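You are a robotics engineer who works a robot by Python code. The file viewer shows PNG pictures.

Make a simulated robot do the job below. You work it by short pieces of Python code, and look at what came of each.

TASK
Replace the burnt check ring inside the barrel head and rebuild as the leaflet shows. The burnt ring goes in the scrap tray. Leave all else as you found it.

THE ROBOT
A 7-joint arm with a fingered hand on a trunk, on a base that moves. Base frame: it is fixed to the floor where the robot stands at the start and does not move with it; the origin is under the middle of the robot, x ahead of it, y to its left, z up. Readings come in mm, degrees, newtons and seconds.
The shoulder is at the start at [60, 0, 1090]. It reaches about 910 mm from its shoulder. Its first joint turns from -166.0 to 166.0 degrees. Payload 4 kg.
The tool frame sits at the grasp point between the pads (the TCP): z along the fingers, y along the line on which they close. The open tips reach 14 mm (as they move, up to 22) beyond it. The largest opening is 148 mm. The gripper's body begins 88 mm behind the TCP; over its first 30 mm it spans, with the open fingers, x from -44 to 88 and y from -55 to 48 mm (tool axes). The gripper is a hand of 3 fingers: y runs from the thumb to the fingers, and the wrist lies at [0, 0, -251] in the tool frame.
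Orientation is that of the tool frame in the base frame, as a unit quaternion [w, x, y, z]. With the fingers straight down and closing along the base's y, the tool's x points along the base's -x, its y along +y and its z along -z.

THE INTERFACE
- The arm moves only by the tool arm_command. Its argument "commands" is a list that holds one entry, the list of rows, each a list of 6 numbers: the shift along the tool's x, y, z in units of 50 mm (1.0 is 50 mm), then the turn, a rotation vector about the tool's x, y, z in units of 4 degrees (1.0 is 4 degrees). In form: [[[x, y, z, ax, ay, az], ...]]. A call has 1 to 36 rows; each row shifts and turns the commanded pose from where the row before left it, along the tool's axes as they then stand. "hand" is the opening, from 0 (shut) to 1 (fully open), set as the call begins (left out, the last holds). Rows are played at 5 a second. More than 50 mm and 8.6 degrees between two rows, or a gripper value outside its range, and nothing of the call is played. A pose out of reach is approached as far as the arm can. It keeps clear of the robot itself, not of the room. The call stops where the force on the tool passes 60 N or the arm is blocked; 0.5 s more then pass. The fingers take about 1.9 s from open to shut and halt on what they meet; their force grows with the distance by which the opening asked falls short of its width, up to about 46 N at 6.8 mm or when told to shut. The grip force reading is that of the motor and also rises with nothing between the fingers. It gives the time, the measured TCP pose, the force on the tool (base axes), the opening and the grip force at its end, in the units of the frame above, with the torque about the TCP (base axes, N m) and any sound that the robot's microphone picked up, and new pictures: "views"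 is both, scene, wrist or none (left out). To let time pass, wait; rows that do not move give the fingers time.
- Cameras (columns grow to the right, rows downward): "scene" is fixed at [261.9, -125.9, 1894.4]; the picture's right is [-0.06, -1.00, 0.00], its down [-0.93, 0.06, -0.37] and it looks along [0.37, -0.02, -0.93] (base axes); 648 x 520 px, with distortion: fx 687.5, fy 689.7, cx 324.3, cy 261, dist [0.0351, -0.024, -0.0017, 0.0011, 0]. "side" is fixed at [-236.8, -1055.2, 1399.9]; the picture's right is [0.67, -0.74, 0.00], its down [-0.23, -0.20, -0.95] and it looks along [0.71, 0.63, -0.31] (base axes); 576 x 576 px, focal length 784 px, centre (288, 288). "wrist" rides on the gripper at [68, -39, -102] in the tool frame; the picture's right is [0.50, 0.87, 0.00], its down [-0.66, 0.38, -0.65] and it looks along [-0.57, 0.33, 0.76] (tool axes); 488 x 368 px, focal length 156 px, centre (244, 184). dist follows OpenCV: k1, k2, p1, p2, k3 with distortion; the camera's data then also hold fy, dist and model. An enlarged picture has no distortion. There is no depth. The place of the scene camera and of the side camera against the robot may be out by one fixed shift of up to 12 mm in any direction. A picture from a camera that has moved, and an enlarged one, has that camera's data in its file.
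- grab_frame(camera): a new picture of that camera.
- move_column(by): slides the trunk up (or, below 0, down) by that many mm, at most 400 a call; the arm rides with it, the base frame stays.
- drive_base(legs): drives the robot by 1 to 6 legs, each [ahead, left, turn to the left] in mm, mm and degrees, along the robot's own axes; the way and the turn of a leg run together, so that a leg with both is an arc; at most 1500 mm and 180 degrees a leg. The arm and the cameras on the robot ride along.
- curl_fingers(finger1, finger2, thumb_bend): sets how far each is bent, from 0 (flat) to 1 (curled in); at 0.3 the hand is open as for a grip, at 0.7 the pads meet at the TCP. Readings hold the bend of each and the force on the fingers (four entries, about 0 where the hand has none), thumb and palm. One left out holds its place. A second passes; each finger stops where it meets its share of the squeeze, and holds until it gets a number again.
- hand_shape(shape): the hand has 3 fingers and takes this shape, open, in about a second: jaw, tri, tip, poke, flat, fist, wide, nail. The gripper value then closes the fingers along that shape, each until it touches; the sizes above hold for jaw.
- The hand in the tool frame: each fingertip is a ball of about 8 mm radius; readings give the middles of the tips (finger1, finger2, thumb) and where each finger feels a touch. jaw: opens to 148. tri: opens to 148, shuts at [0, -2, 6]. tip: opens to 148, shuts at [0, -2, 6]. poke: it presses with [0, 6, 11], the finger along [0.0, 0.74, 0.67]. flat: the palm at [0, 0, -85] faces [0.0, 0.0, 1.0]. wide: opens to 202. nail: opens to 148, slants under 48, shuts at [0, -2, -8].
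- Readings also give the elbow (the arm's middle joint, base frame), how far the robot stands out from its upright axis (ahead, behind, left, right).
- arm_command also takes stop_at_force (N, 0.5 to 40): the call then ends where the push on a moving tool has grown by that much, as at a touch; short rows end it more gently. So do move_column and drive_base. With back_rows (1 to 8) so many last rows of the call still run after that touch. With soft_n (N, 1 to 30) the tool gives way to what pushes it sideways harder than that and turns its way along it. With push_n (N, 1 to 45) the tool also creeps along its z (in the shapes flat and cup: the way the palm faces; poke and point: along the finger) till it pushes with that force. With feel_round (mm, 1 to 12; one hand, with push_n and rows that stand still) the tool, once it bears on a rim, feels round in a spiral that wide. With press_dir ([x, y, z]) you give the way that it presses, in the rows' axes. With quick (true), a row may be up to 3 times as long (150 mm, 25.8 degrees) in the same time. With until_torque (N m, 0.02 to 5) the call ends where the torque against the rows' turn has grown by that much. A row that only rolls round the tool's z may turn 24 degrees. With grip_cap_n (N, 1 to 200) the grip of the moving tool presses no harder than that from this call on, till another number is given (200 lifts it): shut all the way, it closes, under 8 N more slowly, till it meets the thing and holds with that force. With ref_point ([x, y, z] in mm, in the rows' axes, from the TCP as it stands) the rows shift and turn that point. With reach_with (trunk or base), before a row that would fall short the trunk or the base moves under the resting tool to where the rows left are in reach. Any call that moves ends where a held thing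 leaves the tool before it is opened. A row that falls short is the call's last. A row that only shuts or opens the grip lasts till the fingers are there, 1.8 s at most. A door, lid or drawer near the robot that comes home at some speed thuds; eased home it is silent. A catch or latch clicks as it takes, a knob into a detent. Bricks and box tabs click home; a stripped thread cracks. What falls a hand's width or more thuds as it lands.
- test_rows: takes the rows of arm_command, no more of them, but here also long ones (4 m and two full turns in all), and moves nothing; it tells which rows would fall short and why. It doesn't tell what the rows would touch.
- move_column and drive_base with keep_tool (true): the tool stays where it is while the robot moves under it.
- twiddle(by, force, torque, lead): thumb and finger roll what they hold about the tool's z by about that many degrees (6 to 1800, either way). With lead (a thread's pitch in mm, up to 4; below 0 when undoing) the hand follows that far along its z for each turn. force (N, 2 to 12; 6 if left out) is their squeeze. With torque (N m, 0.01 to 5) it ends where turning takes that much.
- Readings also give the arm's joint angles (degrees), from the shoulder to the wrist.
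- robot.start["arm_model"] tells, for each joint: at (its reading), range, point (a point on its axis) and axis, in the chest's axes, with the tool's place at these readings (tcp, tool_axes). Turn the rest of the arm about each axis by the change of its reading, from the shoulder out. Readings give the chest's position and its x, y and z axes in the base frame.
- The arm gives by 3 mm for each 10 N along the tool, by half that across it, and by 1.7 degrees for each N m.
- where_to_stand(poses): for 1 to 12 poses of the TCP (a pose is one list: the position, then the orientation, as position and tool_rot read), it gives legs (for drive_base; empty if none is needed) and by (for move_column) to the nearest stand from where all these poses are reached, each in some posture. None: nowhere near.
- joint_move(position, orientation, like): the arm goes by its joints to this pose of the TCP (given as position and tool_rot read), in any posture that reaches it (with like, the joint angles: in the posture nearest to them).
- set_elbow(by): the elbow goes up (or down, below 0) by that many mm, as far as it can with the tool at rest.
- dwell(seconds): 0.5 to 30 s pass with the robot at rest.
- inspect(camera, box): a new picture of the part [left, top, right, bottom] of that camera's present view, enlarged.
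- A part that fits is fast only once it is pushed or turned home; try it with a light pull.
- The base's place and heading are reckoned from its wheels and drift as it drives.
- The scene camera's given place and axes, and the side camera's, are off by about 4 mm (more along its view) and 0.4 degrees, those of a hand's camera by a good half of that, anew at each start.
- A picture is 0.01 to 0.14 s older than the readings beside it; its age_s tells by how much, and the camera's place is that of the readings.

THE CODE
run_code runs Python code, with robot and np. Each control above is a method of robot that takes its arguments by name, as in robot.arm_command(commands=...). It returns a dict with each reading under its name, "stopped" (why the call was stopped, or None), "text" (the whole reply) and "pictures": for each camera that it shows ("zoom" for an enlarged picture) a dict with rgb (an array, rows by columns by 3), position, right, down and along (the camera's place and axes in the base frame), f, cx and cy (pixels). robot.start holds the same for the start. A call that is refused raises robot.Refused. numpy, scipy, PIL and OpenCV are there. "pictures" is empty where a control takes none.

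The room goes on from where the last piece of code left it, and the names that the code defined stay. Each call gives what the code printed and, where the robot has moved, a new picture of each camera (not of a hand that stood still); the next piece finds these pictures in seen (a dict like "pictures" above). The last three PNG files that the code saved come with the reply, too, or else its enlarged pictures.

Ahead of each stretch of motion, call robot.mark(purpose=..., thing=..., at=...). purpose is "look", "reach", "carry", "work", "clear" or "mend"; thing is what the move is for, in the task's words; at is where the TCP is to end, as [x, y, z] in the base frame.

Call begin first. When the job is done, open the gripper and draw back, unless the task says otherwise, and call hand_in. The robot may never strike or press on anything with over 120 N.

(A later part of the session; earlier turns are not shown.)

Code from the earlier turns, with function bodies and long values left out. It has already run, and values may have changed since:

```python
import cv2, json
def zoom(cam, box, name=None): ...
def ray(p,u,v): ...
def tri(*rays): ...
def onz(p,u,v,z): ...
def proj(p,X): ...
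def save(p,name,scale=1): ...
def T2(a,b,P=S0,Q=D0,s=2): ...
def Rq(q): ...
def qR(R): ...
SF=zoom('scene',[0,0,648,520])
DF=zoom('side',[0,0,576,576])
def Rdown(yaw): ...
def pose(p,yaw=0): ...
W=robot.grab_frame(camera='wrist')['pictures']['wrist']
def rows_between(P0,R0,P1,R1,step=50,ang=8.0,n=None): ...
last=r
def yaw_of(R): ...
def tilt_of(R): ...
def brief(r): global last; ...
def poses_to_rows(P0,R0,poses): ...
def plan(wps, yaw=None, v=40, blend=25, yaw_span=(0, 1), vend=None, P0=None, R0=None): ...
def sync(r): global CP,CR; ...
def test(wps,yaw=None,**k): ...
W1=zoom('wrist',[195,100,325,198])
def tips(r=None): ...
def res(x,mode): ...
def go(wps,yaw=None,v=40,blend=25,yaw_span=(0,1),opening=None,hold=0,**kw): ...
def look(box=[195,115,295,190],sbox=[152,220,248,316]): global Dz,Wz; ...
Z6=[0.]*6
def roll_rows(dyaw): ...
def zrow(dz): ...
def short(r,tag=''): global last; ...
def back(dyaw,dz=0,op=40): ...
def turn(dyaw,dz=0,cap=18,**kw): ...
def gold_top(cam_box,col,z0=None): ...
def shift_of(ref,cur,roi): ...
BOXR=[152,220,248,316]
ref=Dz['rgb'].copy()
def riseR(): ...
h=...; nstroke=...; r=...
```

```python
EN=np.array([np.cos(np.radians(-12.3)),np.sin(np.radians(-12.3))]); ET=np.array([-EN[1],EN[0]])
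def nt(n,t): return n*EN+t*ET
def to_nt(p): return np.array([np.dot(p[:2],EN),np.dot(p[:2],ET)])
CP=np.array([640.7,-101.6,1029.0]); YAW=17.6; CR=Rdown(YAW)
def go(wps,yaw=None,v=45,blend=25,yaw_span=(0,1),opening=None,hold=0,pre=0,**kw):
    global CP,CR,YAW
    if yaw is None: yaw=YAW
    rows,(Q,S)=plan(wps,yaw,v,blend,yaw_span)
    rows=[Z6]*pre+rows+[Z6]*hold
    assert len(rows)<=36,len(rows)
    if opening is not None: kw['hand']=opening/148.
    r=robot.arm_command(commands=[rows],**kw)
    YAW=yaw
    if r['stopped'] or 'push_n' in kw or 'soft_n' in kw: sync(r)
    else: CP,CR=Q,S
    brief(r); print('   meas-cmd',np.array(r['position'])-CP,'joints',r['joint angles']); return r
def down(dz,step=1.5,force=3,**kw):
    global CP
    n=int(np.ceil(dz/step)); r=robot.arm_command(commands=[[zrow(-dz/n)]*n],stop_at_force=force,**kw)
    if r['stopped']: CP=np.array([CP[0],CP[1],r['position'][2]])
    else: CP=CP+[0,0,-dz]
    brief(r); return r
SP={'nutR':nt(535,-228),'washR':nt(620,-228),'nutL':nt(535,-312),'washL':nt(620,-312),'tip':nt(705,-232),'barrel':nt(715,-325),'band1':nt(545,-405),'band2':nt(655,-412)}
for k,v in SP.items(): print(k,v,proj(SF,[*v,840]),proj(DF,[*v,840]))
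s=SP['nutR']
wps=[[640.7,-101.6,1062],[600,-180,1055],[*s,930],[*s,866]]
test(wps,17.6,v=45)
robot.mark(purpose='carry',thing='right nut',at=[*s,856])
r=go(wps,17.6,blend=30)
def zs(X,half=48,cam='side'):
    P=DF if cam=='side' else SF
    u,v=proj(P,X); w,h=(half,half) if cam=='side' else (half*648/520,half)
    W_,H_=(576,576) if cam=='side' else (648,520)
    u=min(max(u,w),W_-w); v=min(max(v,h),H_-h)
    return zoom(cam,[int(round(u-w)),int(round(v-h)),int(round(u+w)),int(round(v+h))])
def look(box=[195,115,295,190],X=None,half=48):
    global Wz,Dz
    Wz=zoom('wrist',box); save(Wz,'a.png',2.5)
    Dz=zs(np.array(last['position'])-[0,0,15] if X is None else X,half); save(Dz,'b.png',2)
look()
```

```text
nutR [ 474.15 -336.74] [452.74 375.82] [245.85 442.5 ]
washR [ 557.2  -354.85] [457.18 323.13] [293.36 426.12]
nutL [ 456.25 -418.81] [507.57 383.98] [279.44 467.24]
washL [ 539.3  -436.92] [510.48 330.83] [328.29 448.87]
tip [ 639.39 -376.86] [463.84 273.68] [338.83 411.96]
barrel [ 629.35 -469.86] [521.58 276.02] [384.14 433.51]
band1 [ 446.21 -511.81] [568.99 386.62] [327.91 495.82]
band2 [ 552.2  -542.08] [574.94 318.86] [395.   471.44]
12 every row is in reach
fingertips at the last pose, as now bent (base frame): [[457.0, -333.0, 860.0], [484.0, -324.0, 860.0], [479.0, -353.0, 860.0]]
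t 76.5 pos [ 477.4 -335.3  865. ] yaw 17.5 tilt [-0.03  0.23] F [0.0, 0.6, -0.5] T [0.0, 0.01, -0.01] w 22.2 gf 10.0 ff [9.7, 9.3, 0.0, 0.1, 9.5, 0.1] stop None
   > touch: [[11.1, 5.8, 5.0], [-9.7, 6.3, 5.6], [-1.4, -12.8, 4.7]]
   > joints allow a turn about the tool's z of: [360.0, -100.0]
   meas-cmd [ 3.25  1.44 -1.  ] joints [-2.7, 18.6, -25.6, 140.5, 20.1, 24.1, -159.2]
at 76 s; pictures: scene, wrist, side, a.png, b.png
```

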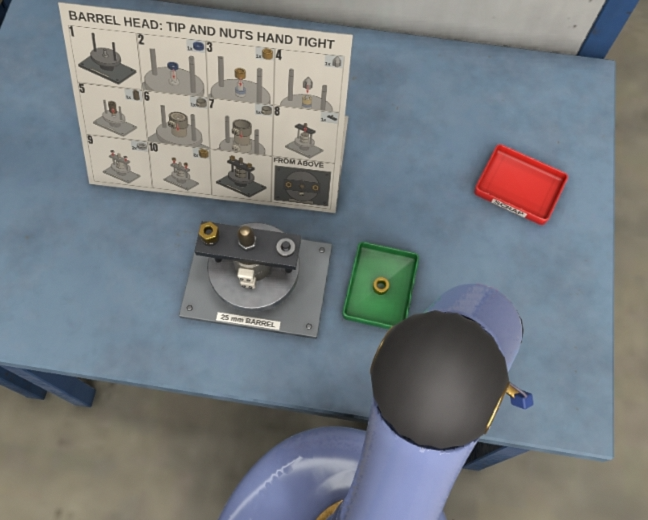

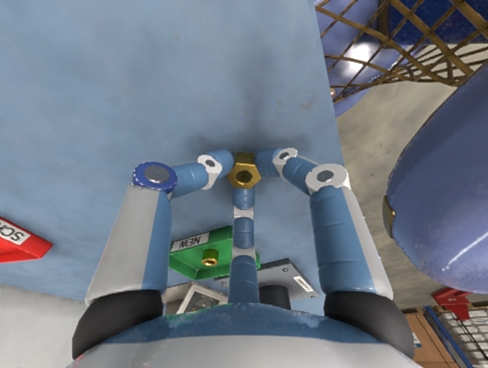

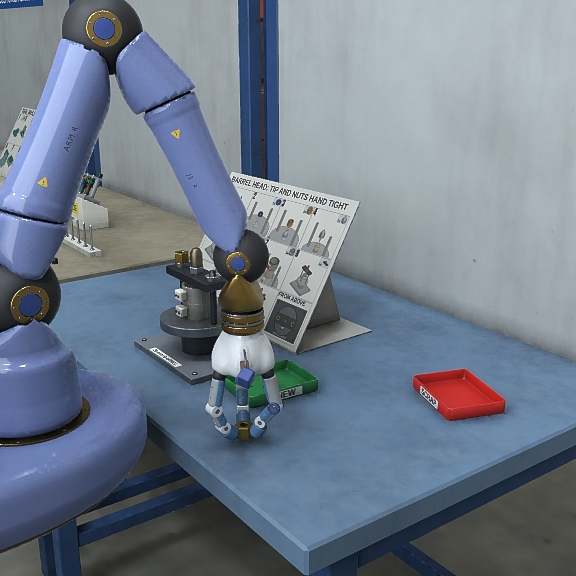

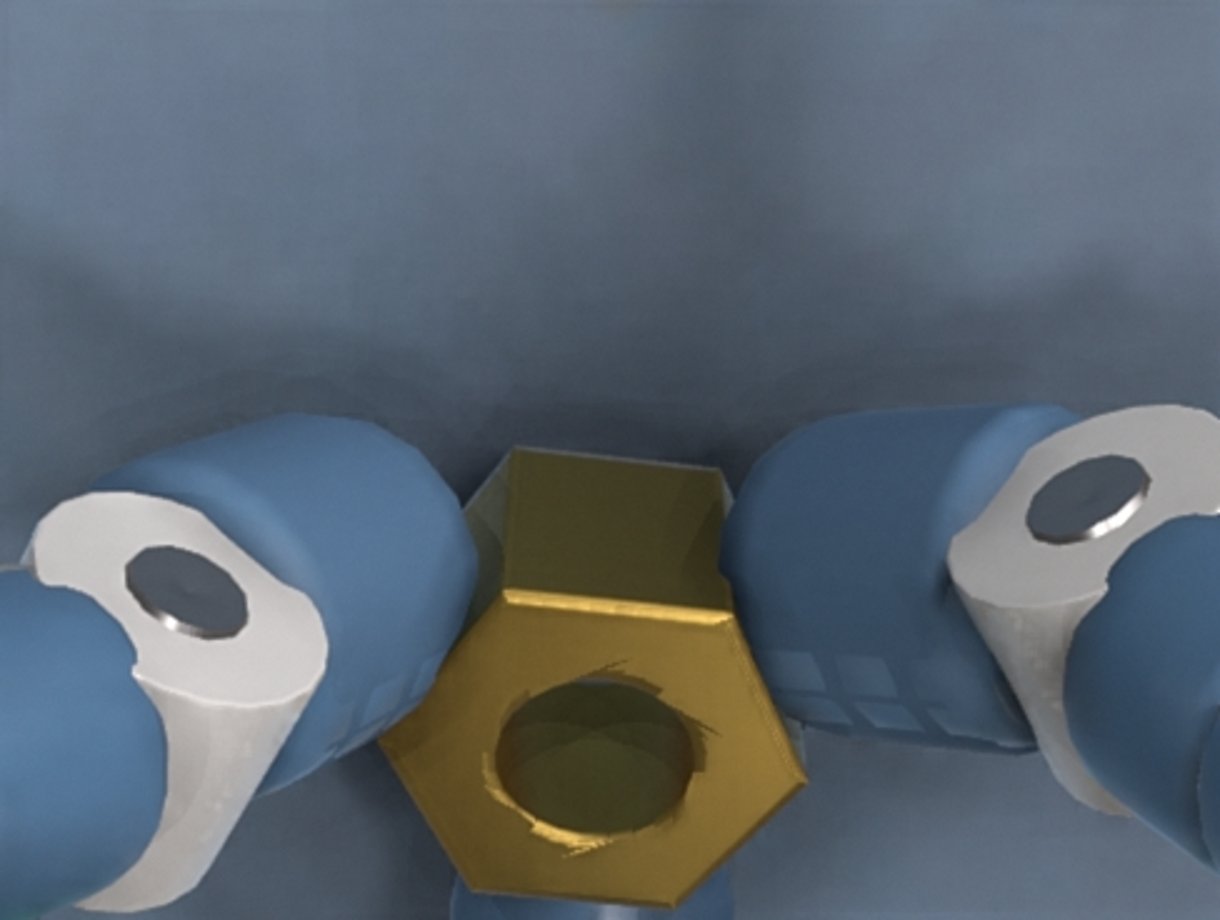

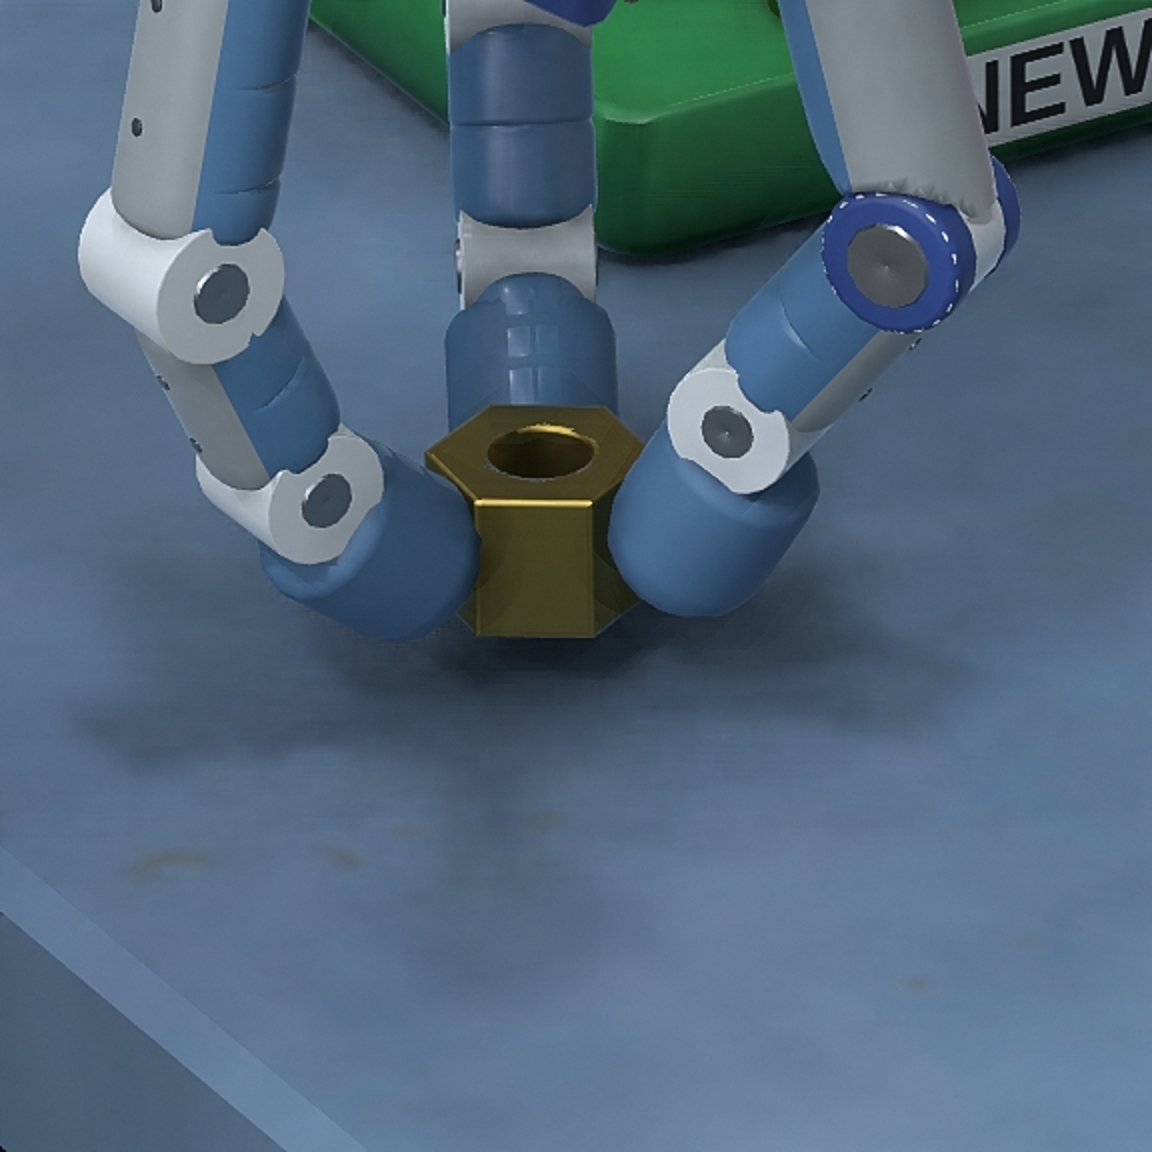

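```python
r=down(14,step=1.6,force=2.5)
S1=zoom('scene',[193,210,301,297]); save(S1,'c.png',2)
look()
```

```text
t 78.5 pos [ 474.4 -335.8  856.2] yaw 17.4 tilt [-0.02  0.11] F [0.1, 0.3, 2.0] T [-0.01, 0.01, 0.0] w 22.2 gf 11.1 ff [10.1, 9.6, 0.0, 0.1, 9.4, 0.0] stop stopped in row 8: the force on the tool changed by as much as was asked; the commanded pose now lies on the row's line, as far along as the tool got
   > touch: [[10.4, 5.1, 5.9], [-10.4, 5.3, 4.6], [-0.8, -11.3, 4.8]]
   > joints allow a turn about the tool's z of: [360.0, -100.0]
   > stopped in row 8: the force on the tool changed by as much as was asked; the commanded pose now lies on the row's line, as far along as the tool got
at 78 s; pictures: scene, wrist, side, c.png, a.png, b.png
```

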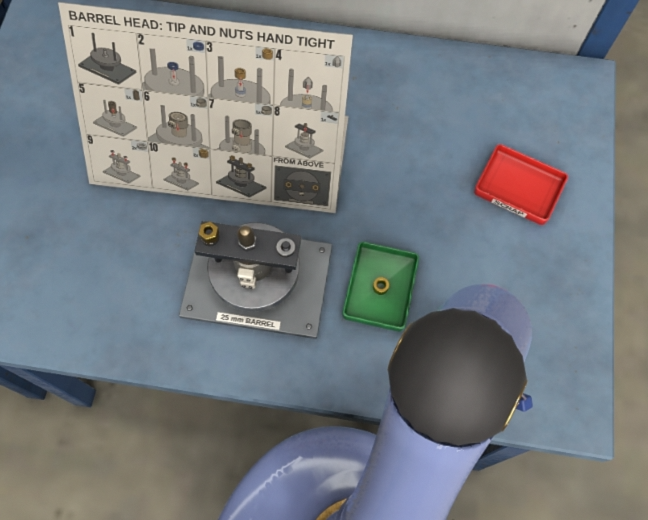

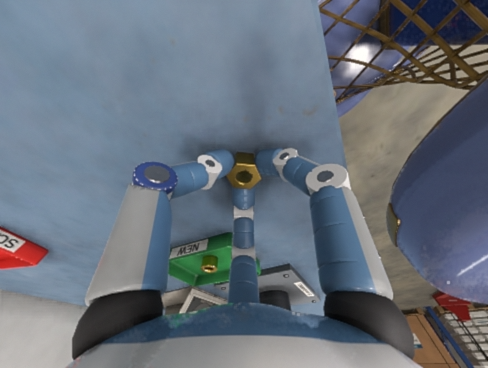

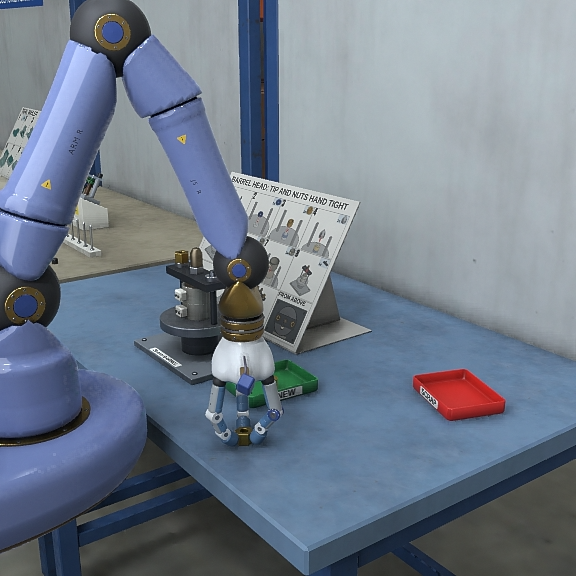

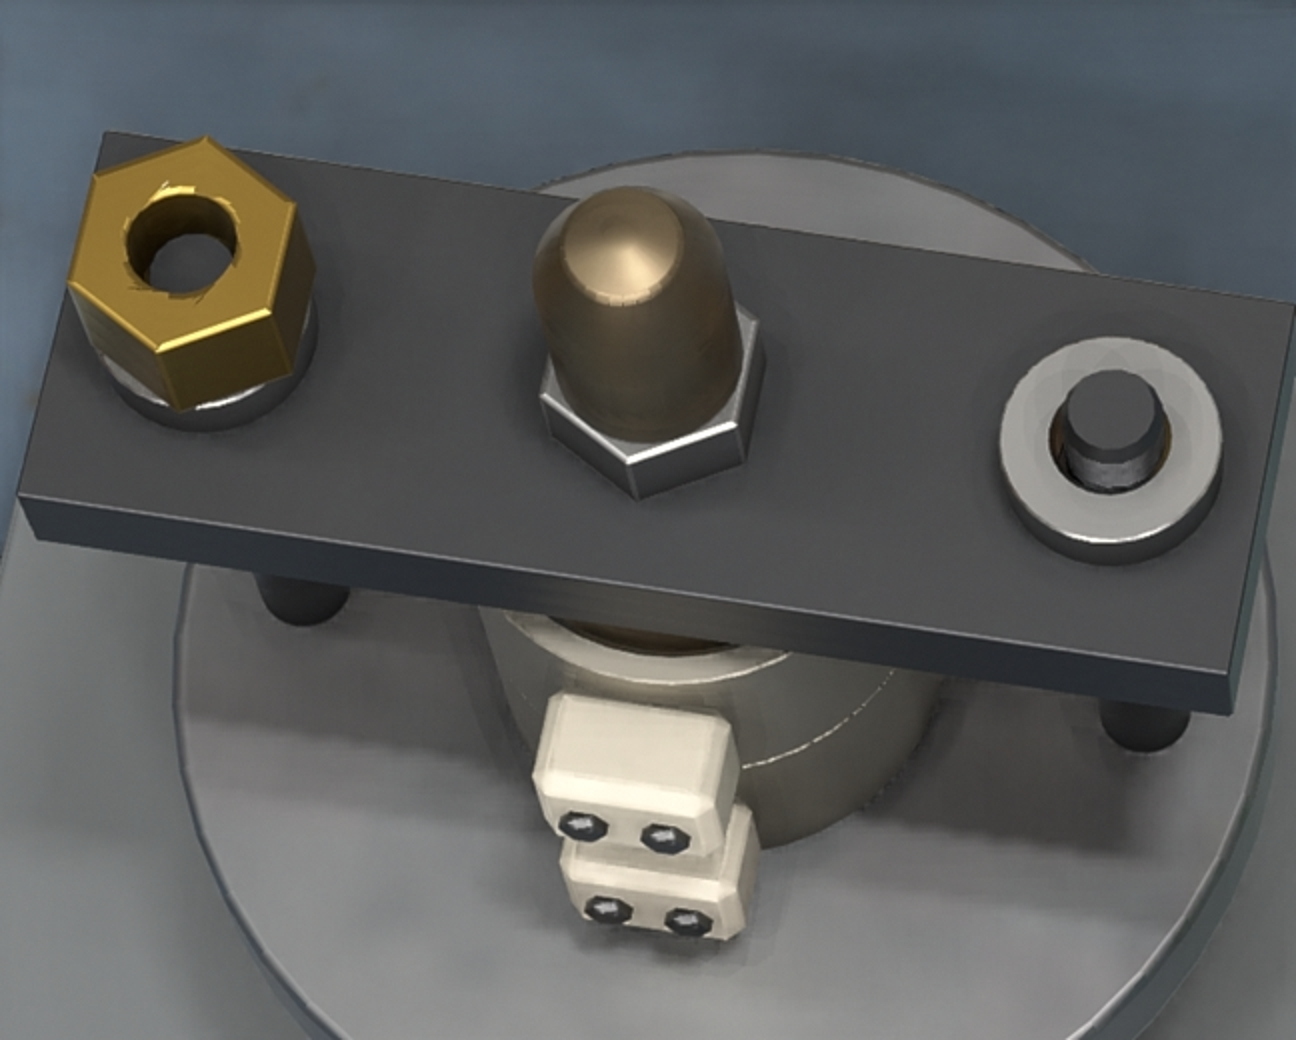

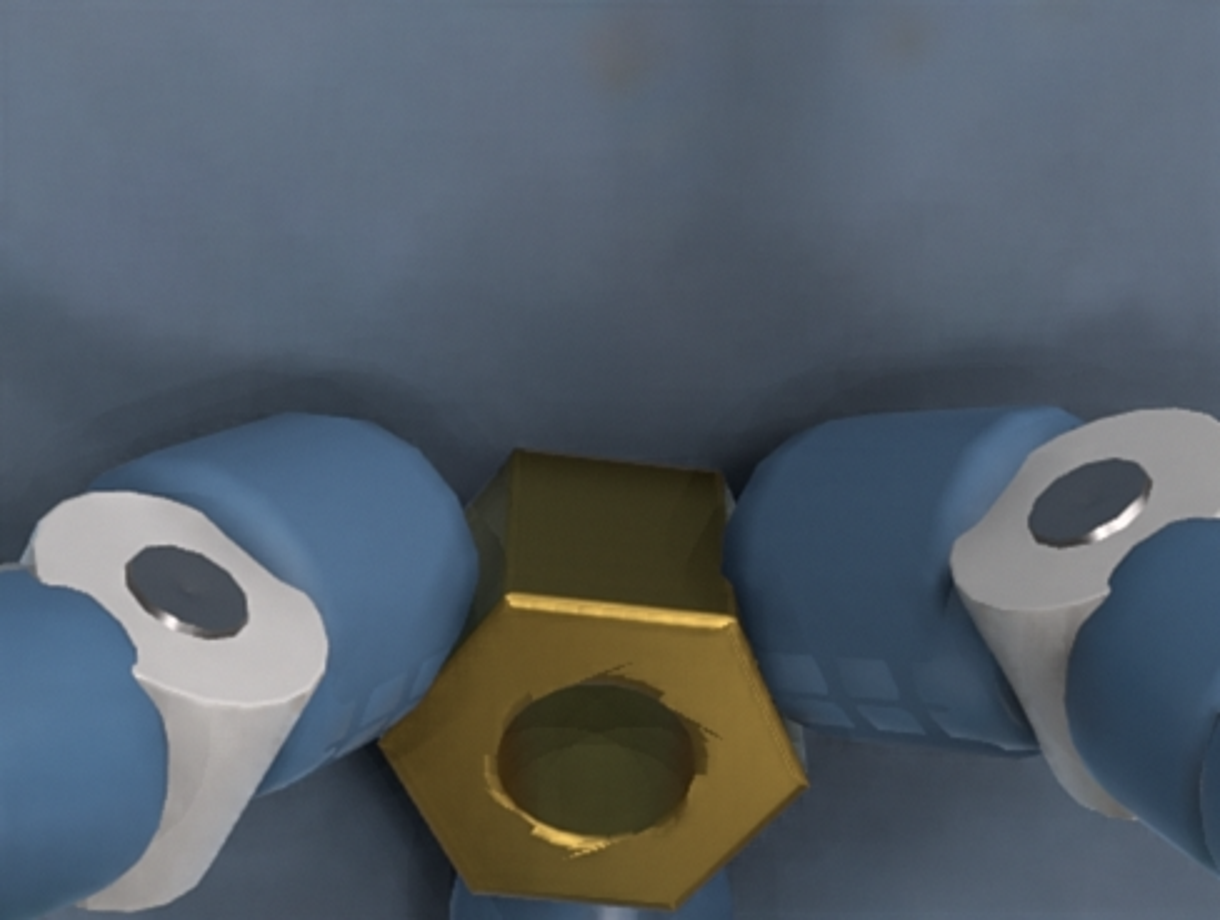

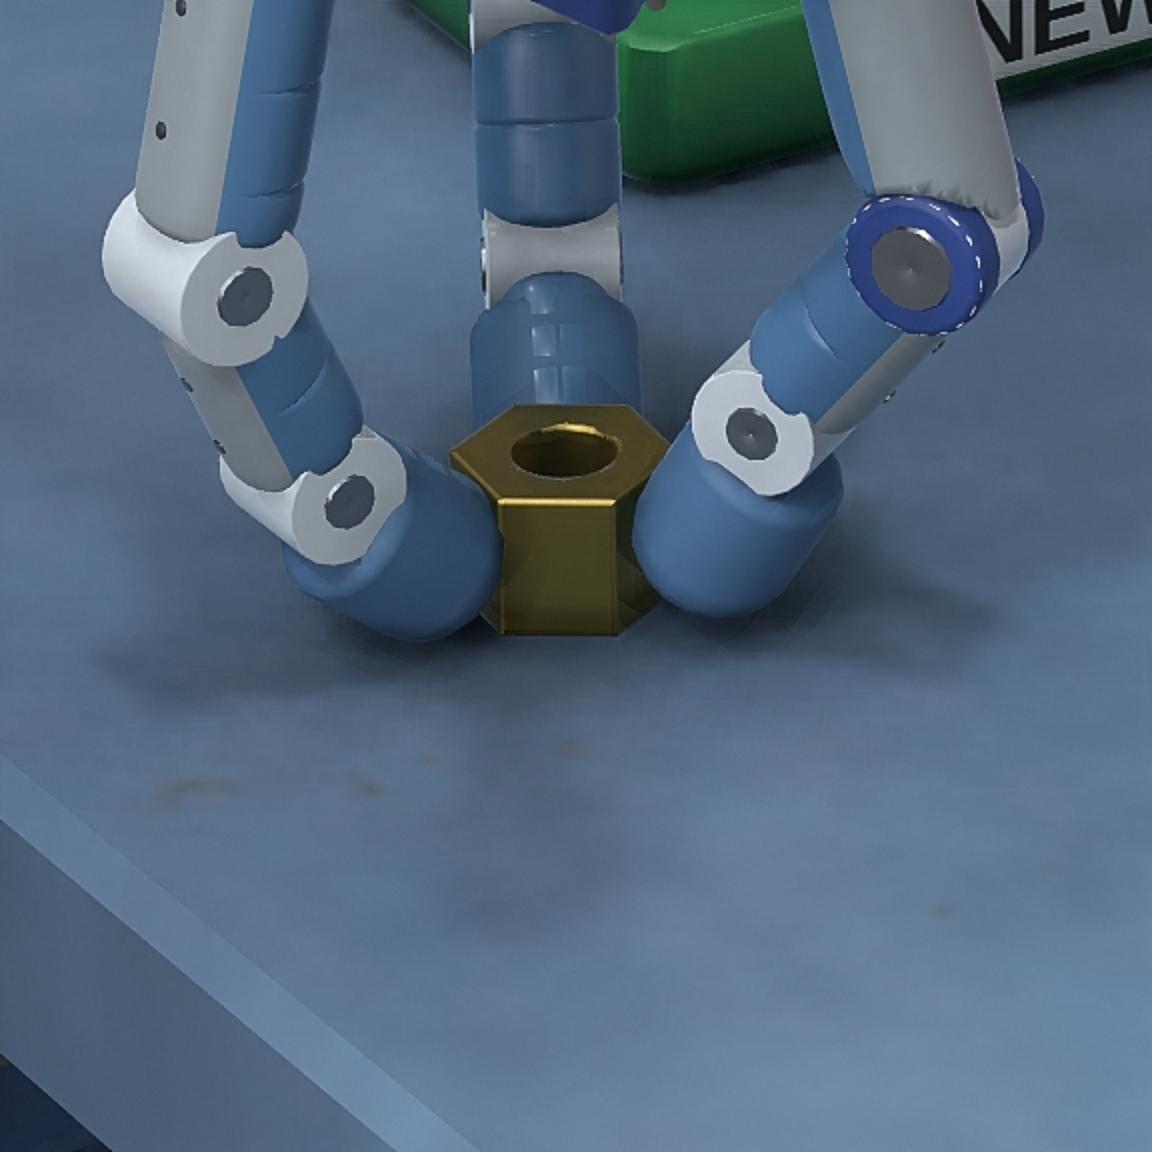

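```python
PL={'nutR':(CP.copy(),YAW,np.array(last['position']))}
robot.mark(purpose='clear',thing='right nut',at=[CP[0],CP[1],900])
NL=np.array([664.9,4.9])
wps=[[CP[0],CP[1],915],[595,-110,1078],[*NL,1078],[*NL,1021.5]]
test(wps,-72.6,yaw_span=(0.08,0.8),blend=30)
robot.mark(purpose='reach',thing='left nut',at=[*NL,1021.5])
r=go(wps,-72.6,yaw_span=(0.08,0.8),blend=30,opening=43,pre=1)
look()
```

```text
18 every row is in reach
fingertips at the last pose, as now bent (base frame): [[669.0, 21.0, 1018.0], [677.0, -8.0, 1018.0], [648.0, -1.0, 1018.0]]
t 83.6 pos [ 665.1    4.2 1022.4] yaw -72.8 tilt [-0.05  0.32] F [-0.2, 0.5, -0.1] T [0.0, 0.0, -0.03] w 43.0 gf 0.1 ff [0.0, 0.0, 0.1, 0.0, 0.0, 0.0] stop None
   > joints allow a turn about the tool's z of: [210.0, -220.0]
   meas-cmd [ 0.2 -0.7  0.9] joints [-38.5, 23.4, -5.5, 93.3, 2.7, 63.4, 3.5]
at 84 s; pictures: scene, wrist, side, a.png, b.png
```

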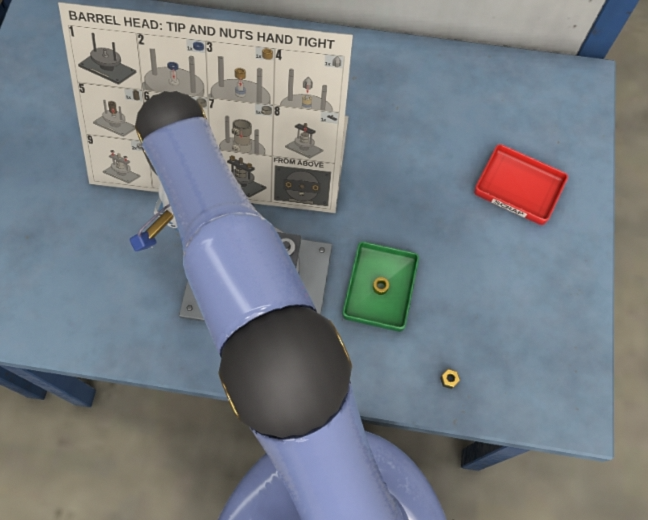

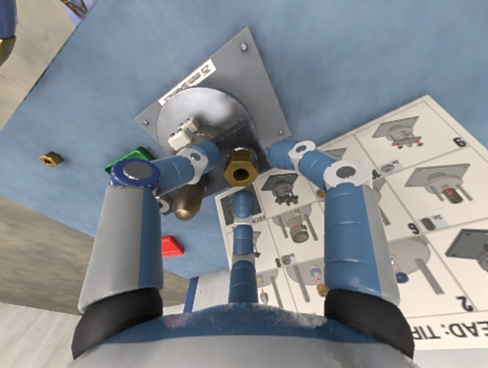

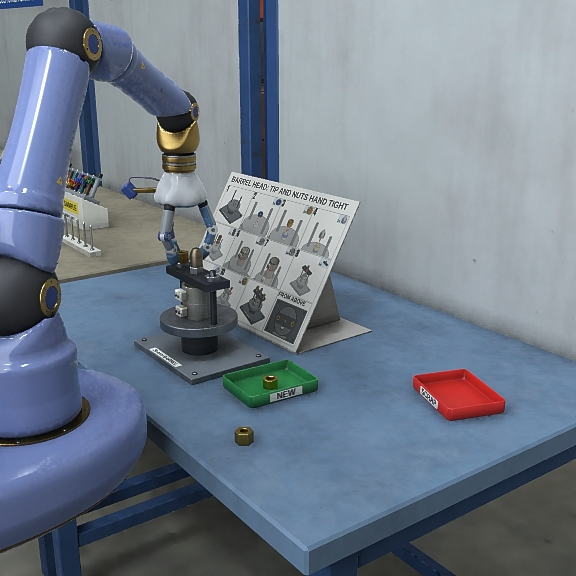

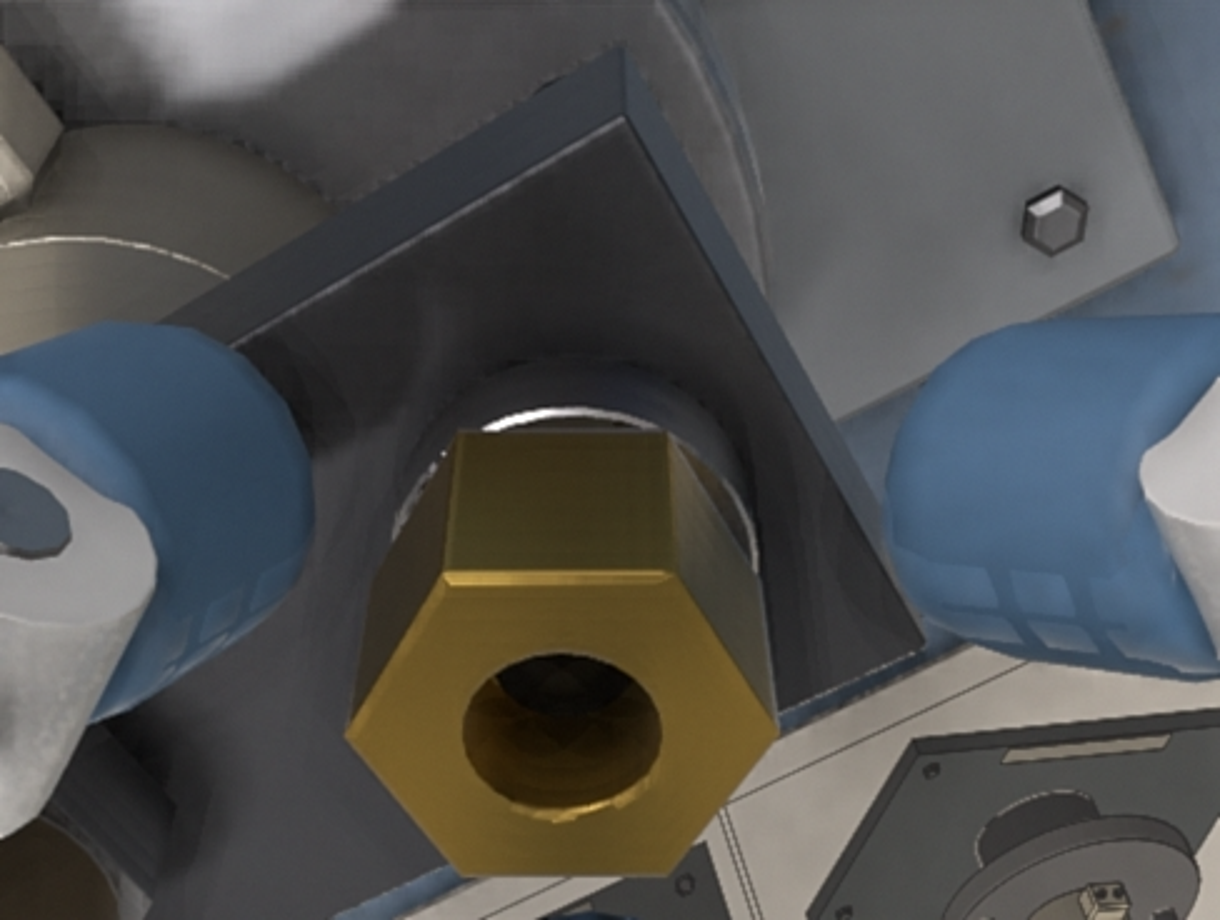

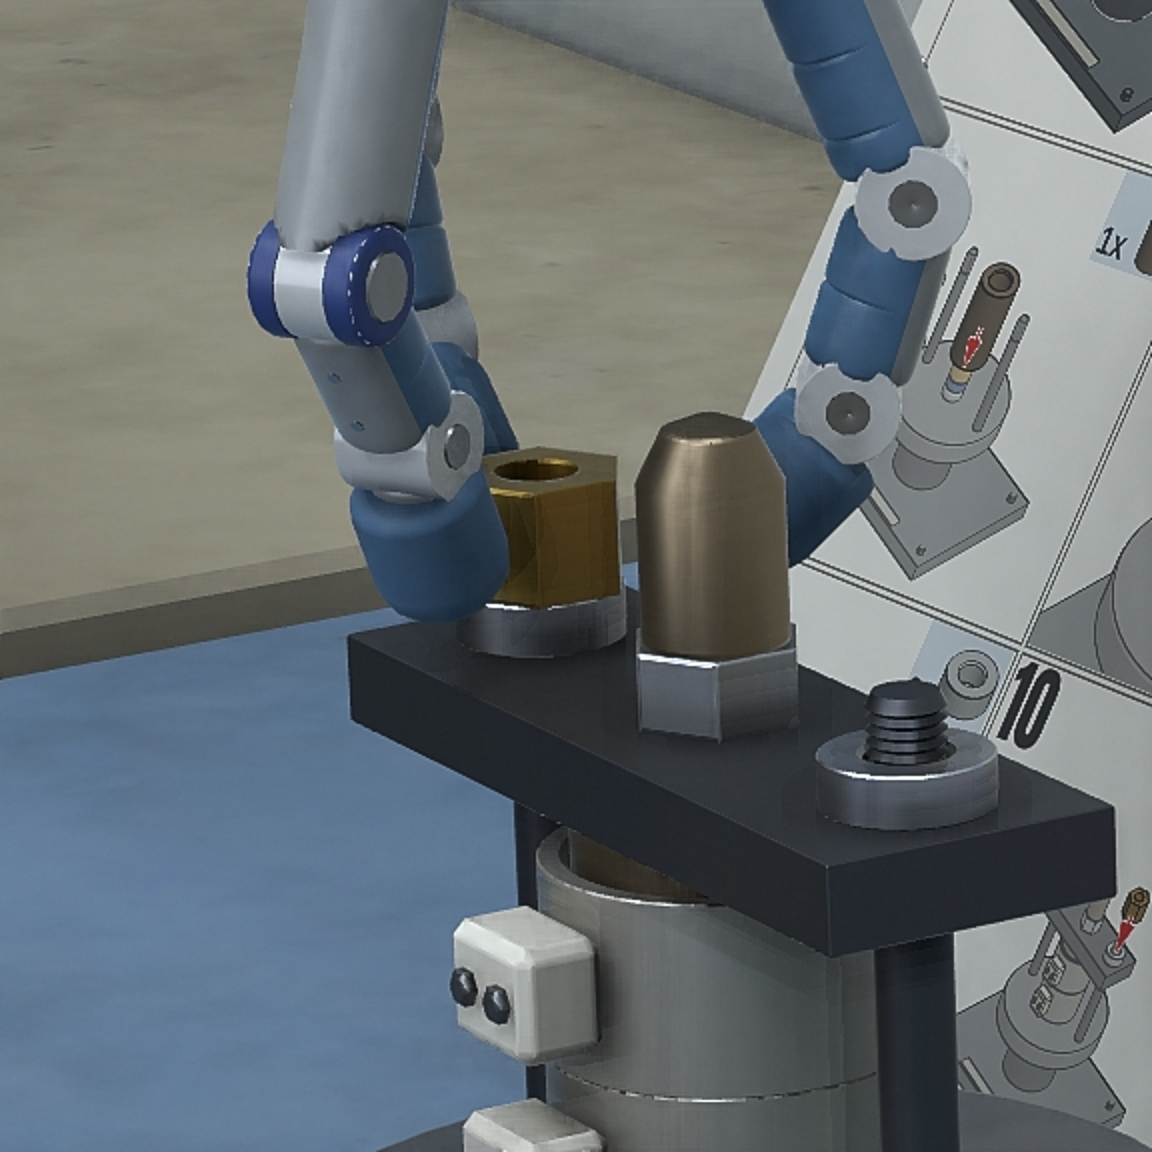

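```python
def toolcam(p,r=None):
    r=r or last; R=Rq(r['tool_rot']); P=np.array(r['position'])
    q=dict(p); q['position']=R.T@(p['position']-P)
    for k in ('right','down','along'): q[k]=R.T@p[k]
    return q
TC=toolcam(Wz); print(TC['position'],TC['right'],TC['down'],TC['along'],TC['f'],TC['cx'],TC['cy'])
def intool(uvs,h,cam=None,s=2.5):   # h: height over the TCP
    cam=cam or TC
    return np.array([onz(cam,u/s,v/s,-h) for u,v in uvs])
held=[(510,597),(735,618),(808,785),(674,909),(470,891),(379,742)]
for h in (2,3,4):
    Q=intool(held,h); c=Q.mean(0); print('held',h,c,np.linalg.norm(Q-c,axis=1).mean())
now=[(443,576),(672,574),(779,735),(672,877),(456,877),(346,735)]
for h in (0,1,2):
    Q=intool(now,h); c=Q.mean(0); print('now',h,c,np.linalg.norm(Q-c,axis=1).mean(), CR@c)
```

```text
[ 67.84 -37.56 -98.55] [0.5  0.87 0.  ] [-0.65  0.38 -0.66] [-0.57  0.33  0.76] 762.8 239.1 337.7
held 2 [ 1.16  0.69 -2.  ] 13.986847407507272
held 3 [ 1.85  0.3  -3.  ] 13.841986999086236
held 4 [ 2.54 -0.1  -4.  ] 13.697126590665206
now 0 [ 0.65 -1.61  0.  ] 14.263927228270958 [-1.73  0.14  0.  ]
now 1 [ 1.34 -1.98 -1.  ] 14.119195084557939 [-2.29  0.68  1.  ]
now 2 [ 2.02 -2.34 -2.  ] 13.974462940844925 [-2.84  1.22  2.  ]
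at 84 s; pictures: none, as the robot has not moved
```

```python
def nomcam(p):
    q=dict(p); a=np.radians(-30); u=np.array([np.cos(a),np.sin(a),0]); el=np.arccos(0.757)
    q['position']=np.array([67.6,-39.0,-101.6]); q['right']=np.array([0.5,0.8660,0]); 
    q['along']=-u*np.sin(el)+np.array([0,0,np.cos(el)]); q['down']=np.cross(q['along'],q['right']); return q
for p in (W1,Wz,W): print(np.degrees(np.arccos(-p['along'][2])))
TC=nomcam(Wz); print(TC['along'],TC['down'])
for h in (2,3,4,5):
    Q=intool(held,h); c=Q.mean(0); print('held',h,c,np.linalg.norm(Q-c,axis=1).mean())
for h in (0,1,2,3):
    Q=intool(now,h); c=Q.mean(0); print('now',h,c,np.linalg.norm(Q-c,axis=1).mean(), CR@c)
for i in range(3):
    p=robot.grab_frame(camera='wrist')['pictures']['wrist']; print(p['position'], p['position']-CR@TC['position'])
```

```text
40.85215050714247
40.70301681308579
40.720585346877385
[-0.57  0.33  0.76] [-0.66  0.38 -0.65]
held 2 [-0.75  0.32 -2.  ] 14.381078581071534
held 3 [-0.06 -0.07 -3.  ] 14.23669024190415
held 4 [ 0.62 -0.47 -4.  ] 14.092301902736766
held 5 [ 1.31 -0.86 -5.  ] 13.947913563569381
now 0 [-1.22 -2.08  0.  ] 14.657658705305037 [-1.62 -1.79  0.  ]
now 1 [-0.55 -2.44 -1.  ] 14.513390410961483 [-2.17 -1.25  1.  ]
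now 2 [ 0.13 -2.8  -2.  ] 14.369122116617932 [-2.71 -0.71  2.  ]
now 3 [ 0.81 -3.17 -3.  ] 14.224853822274374 [-3.26 -0.17  3.  ]
[ 609.2   57.3 1121.3] [ 666.63    4.46 1019.7 ]
[ 609.2   57.3 1121.3] [ 666.63    4.46 1019.7 ]
[ 609.2   57.3 1121.3] [ 666.63    4.46 1019.7 ]
at 84 s; pictures: none, as the robot has not moved
```

```python
NL=CP[:2]+[-2.8,-0.5]
robot.mark(purpose='work',thing='left nut',at=[*NL,1021.5])
r=go([[*NL,1021.5]],opening=36)
def roll(d,n=1,pre=0,hold=0,**kw):
    global YAW,CR
    r=robot.arm_command(commands=[[Z6]*pre+[[0,0,0,0,0,-d/n/4]]*n+[Z6]*hold],**kw)
    if r['stopped']: YAW=yaw_of(Rq(r['tool_rot']))
    else: YAW+=d
    CR=Rdown(YAW); short(r,'roll'); return r
r=roll(5,2,pre=1,hand=0.05,grip_cap_n=30)
r=roll(7,2)
r=roll(18,2)
look()
```

```text
t 84.3 pos [ 663.6    2.9 1021.2] yaw -72.8 tilt [-0.05  0.32] F [-0.3, -0.2, 0.3] T [-0.01, 0.01, 0.0] w 40.4 gf 3.4 ff [0.0, 0.1, 0.0, 0.0, 0.1, 0.0] stop None
   > joints allow a turn about the tool's z of: [210.0, -220.0]
   meas-cmd [ 1.5 -1.5 -0.3] joints [-38.5, 22.9, -5.5, 94.1, 2.7, 63.0, 3.6]
roll t 85.8 [ 662.4    3.3 1020.7] yaw -68.1 F [0.6, -1.7, -2.4] T [-0.01, -0.06, 0.01] w 22.6 gf 30.7 ff [25.3, 27.1, 0.0, 0.1, 25.7, 0.0]  
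roll t 86.5 [ 662.4    3.3 1020.6] yaw -60.8 F [1.3, -1.6, -0.9] T [0.05, -0.04, 0.0] w 22.7 gf 29.8 ff [25.9, 27.9, 0.1, 0.0, 25.8, 0.1]  
roll t 87.3 [ 662.7    3.3 1020.9] yaw -42.7 F [-0.7, -0.8, -2.0] T [-0.02, -0.03, -0.01] w 22.7 gf 29.8 ff [25.9, 26.3, 0.0, 0.0, 26.6, 0.0]
at 87 s; pictures: scene, wrist, side, a.png, b.png
```

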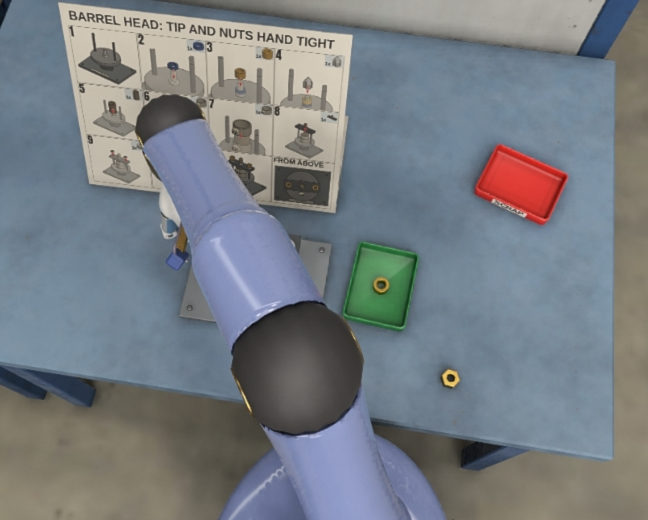

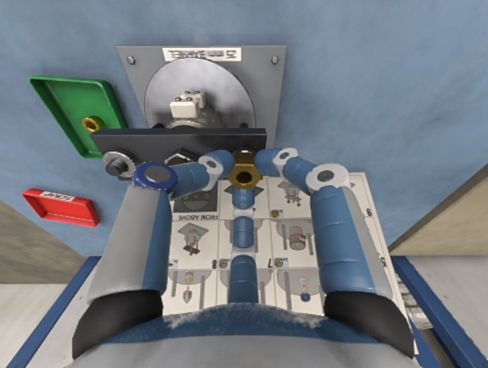

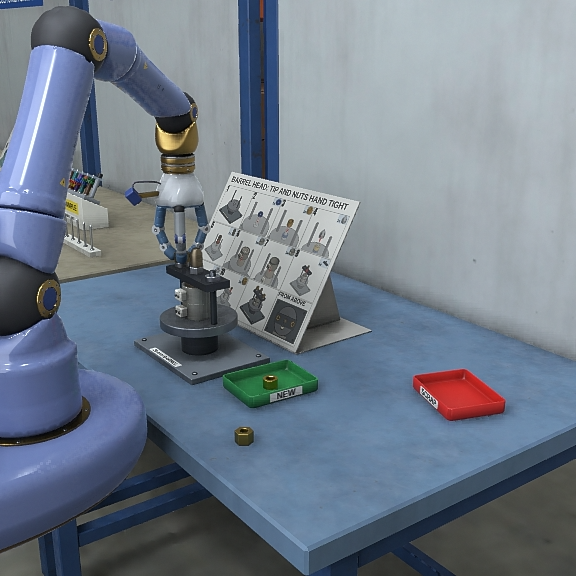

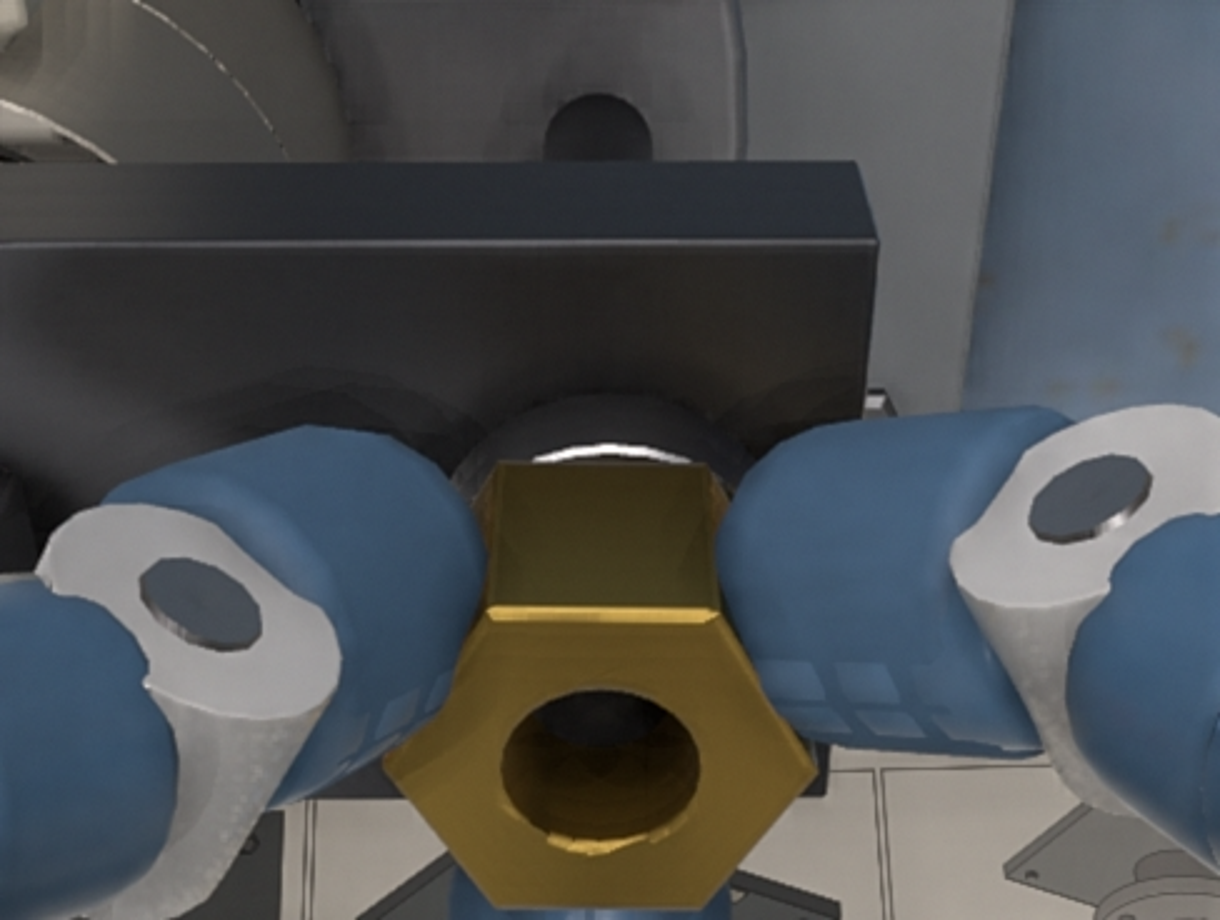

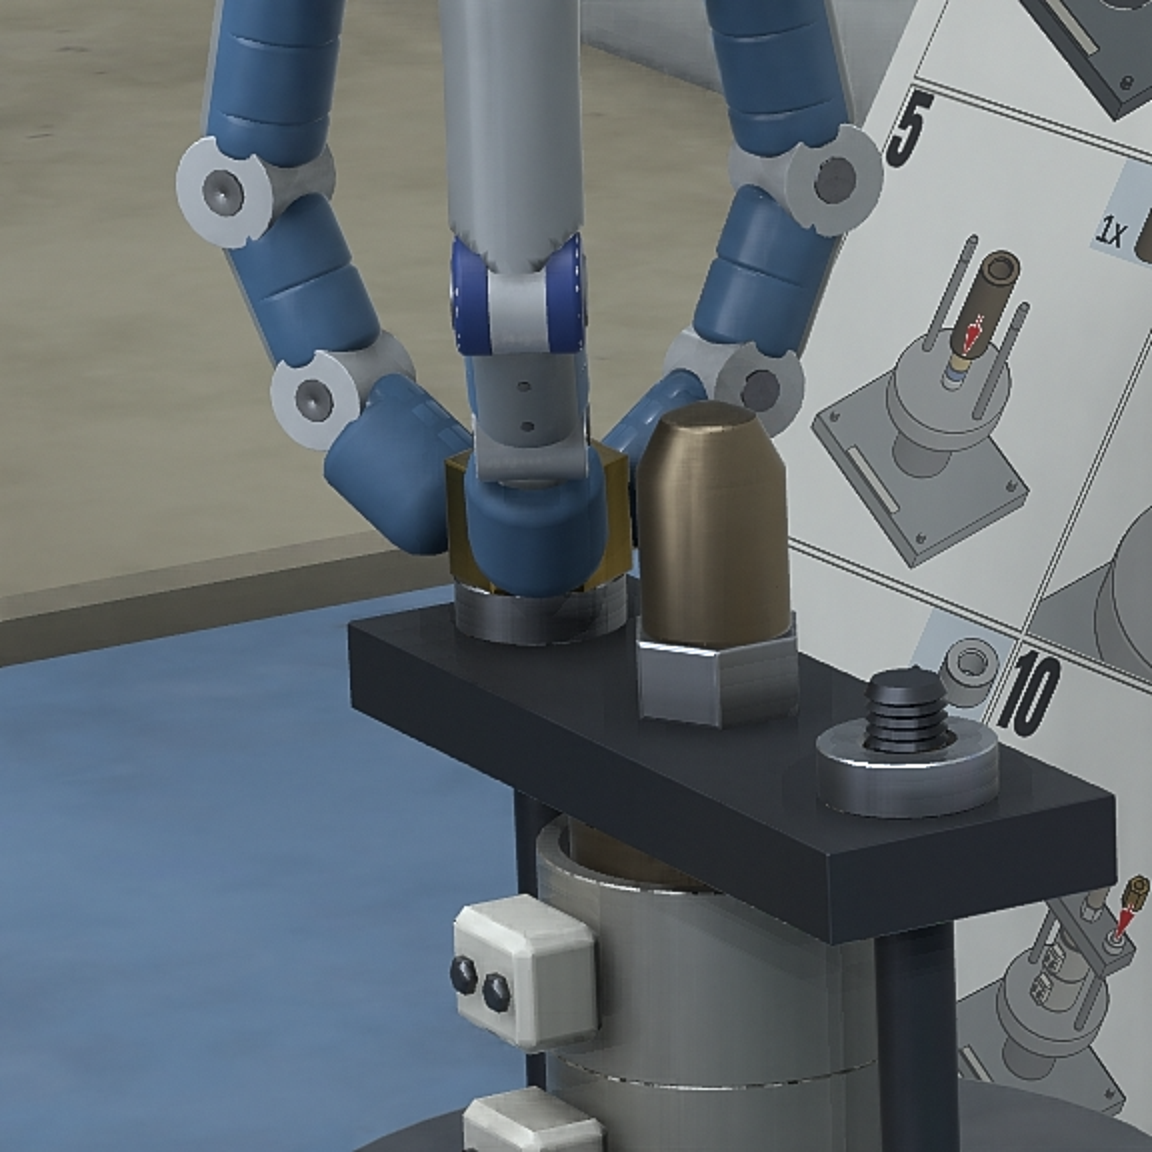

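```python
def back(dyaw,dz=0,op=39,show=False):
    global YAW,CR,CP,last
    r=robot.arm_command(commands=[[zrow(dz) if dz else Z6]+roll_rows(dyaw)],hand=op/148)
    YAW+=dyaw; CR=Rdown(YAW); CP=CP+[0,0,dz]; last=r
    if show or r['stopped']: short(r,'back')
    return r
def turn(dyaw,dz=0,cap=14,**kw):
    global YAW,CR,CP
    r=robot.arm_command(commands=[[Z6]+([zrow(dz)] if dz else [])+roll_rows(dyaw)],hand=0.1,grip_cap_n=cap,**kw)
    YAW=yaw_of(Rq(r['tool_rot'])) if r['stopped'] else YAW+dyaw
    CR=Rdown(YAW); CP=CP+[0,0,dz]; short(r,'turn'); return r
for i in range(18):
    r=back(-60,0.3)
    if r['stopped']: break
    r=turn(60,1.8 if i==17 else 0)
    if r['stopped']: break
print(i,CP,YAW)
look()
```

```text
turn t 91.1 [ 661.9    4.5 1022.1] yaw -42.5 F [2.2, -1.0, 0.5] T [-0.03, -0.03, -0.05] w 20.7 gf 14.4 ff [12.3, 13.3, 0.0, 0.1, 12.0, 0.0]  
turn t 95.2 [ 663.4    4.7 1022.7] yaw -42.8 F [0.6, -0.6, -0.5] T [0.0, 0.0, -0.02] w 23.4 gf 10.3 ff [8.8, 8.7, 0.0, 0.0, 9.0, 0.1]  
turn t 99.2 [ 661.8    4.5 1023.3] yaw -42.3 F [-0.5, -0.3, 0.1] T [-0.03, 0.0, -0.01] w 20.8 gf 14.1 ff [12.0, 11.9, 0.0, 0.1, 12.7, 0.0]  
turn t 103.2 [ 662.7    4.5 1024. ] yaw -42.3 F [-0.3, 1.5, 0.9] T [0.01, 0.0, -0.04] w 23.6 gf 14.0 ff [12.5, 10.6, 0.0, 0.0, 10.0, 0.1]  
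turn t 107.2 [ 663.6    4.3 1022.2] yaw -42.6 F [2.6, -2.4, 0.2] T [-0.06, -0.01, -0.01] w 20.1 gf 14.4 ff [10.9, 12.4, 0.0, 0.0, 12.0, 0.0]  
turn t 111.3 [ 661.9    1.3 1024.5] yaw -42.6 F [2.0, 1.7, 0.4] T [0.06, 0.02, -0.04] w 20.9 gf 14.1 ff [12.2, 11.9, 0.0, 0.1, 10.4, 0.0]  
turn t 115.3 [ 662.9    3.4 1024.4] yaw -42.2 F [1.8, 0.4, -0.1] T [-0.02, -0.03, -0.04] w 21.3 gf 13.9 ff [12.2, 13.5, 0.1, 0.0, 11.9, 0.0]  
turn t 119.2 [ 661.5    3.7 1025. ] yaw -42.6 F [3.2, 0.3, -0.8] T [-0.04, -0.02, -0.04] w 23.2 gf 14.0 ff [11.9, 12.6, 0.1, 0.0, 10.9, 0.1]  
turn t 123.6 [ 662.7    4.2 1024. ] yaw -42.5 F [1.1, 2.0, -0.2] T [0.07, -0.07, -0.05] w 24.6 gf 10.5 ff [10.2, 8.9, 0.0, 0.0, 7.1, 0.0]  
turn t 127.6 [ 663.1    4.4 1024.8] yaw -42.2 F [2.4, -0.4, 0.4] T [-0.03, -0.04, -0.02] w 24.4 gf 13.8 ff [11.5, 12.1, 0.1, 0.0, 9.9, 0.0]  
turn t 131.5 [ 662.7    3.3 1025.9] yaw -42.7 F [0.5, 0.1, 1.1] T [-0.02, 0.02, -0.05] w 22.0 gf 10.3 ff [12.0, 12.4, 0.0, 0.1, 11.7, 0.0]  
turn t 135.7 [ 662.8    3.2 1025.8] yaw -42.9 F [0.1, -0.1, 0.5] T [-0.02, 0.0, -0.02] w 21.4 gf 10.3 ff [8.3, 7.9, 0.0, 0.0, 8.4, 0.0]  
turn t 139.5 [ 662.4    2.7 1026.2] yaw -42.5 F [1.7, 0.2, -0.4] T [-0.01, -0.04, -0.02] w 23.1 gf 9.8 ff [10.9, 11.5, 0.1, 0.1, 9.7, 0.0]  
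turn t 143.4 [ 663.3    2.7 1026.6] yaw -42.5 F [1.4, 0.3, 1.5] T [-0.01, 0.01, -0.04] w 24.5 gf 9.5 ff [9.5, 9.0, 0.0, 0.0, 9.0, 0.1]  
turn t 147.2 [ 663.4    2.4 1027.8] yaw -42.6 F [0.0, -0.1, 0.2] T [-0.01, -0.01, -0.05] w 24.4 gf 13.8 ff [10.9, 10.3, 0.0, 0.1, 10.4, 0.0]  
turn t 151.0 [ 663.1    3.  1026.8] yaw -42.5 F [0.3, 0.2, 0.9] T [0.01, -0.05, -0.01] w 23.3 gf 10.0 ff [11.6, 11.3, 0.0, 0.0, 11.1, 0.1]  
turn t 154.9 [ 663.     4.8 1027. ] yaw -42.7 F [-0.3, 0.1, 0.2] T [0.0, 0.05, -0.07] w 23.7 gf 13.8 ff [12.1, 10.9, 0.0, 0.0, 11.1, 0.1]  
turn t 159.3 [ 662.4    3.7 1029.3] yaw -42.3 F [0.7, -1.4, 0.1] T [-0.03, -0.02, -0.03] w 21.8 gf 9.5 ff [12.0, 11.6, 0.0, 0.0, 12.9, 0.0]  
17 [ 662.1    4.4 1028.7] -42.599999999999994
at 159 s; pictures: scene, wrist, side, a.png, b.png
```

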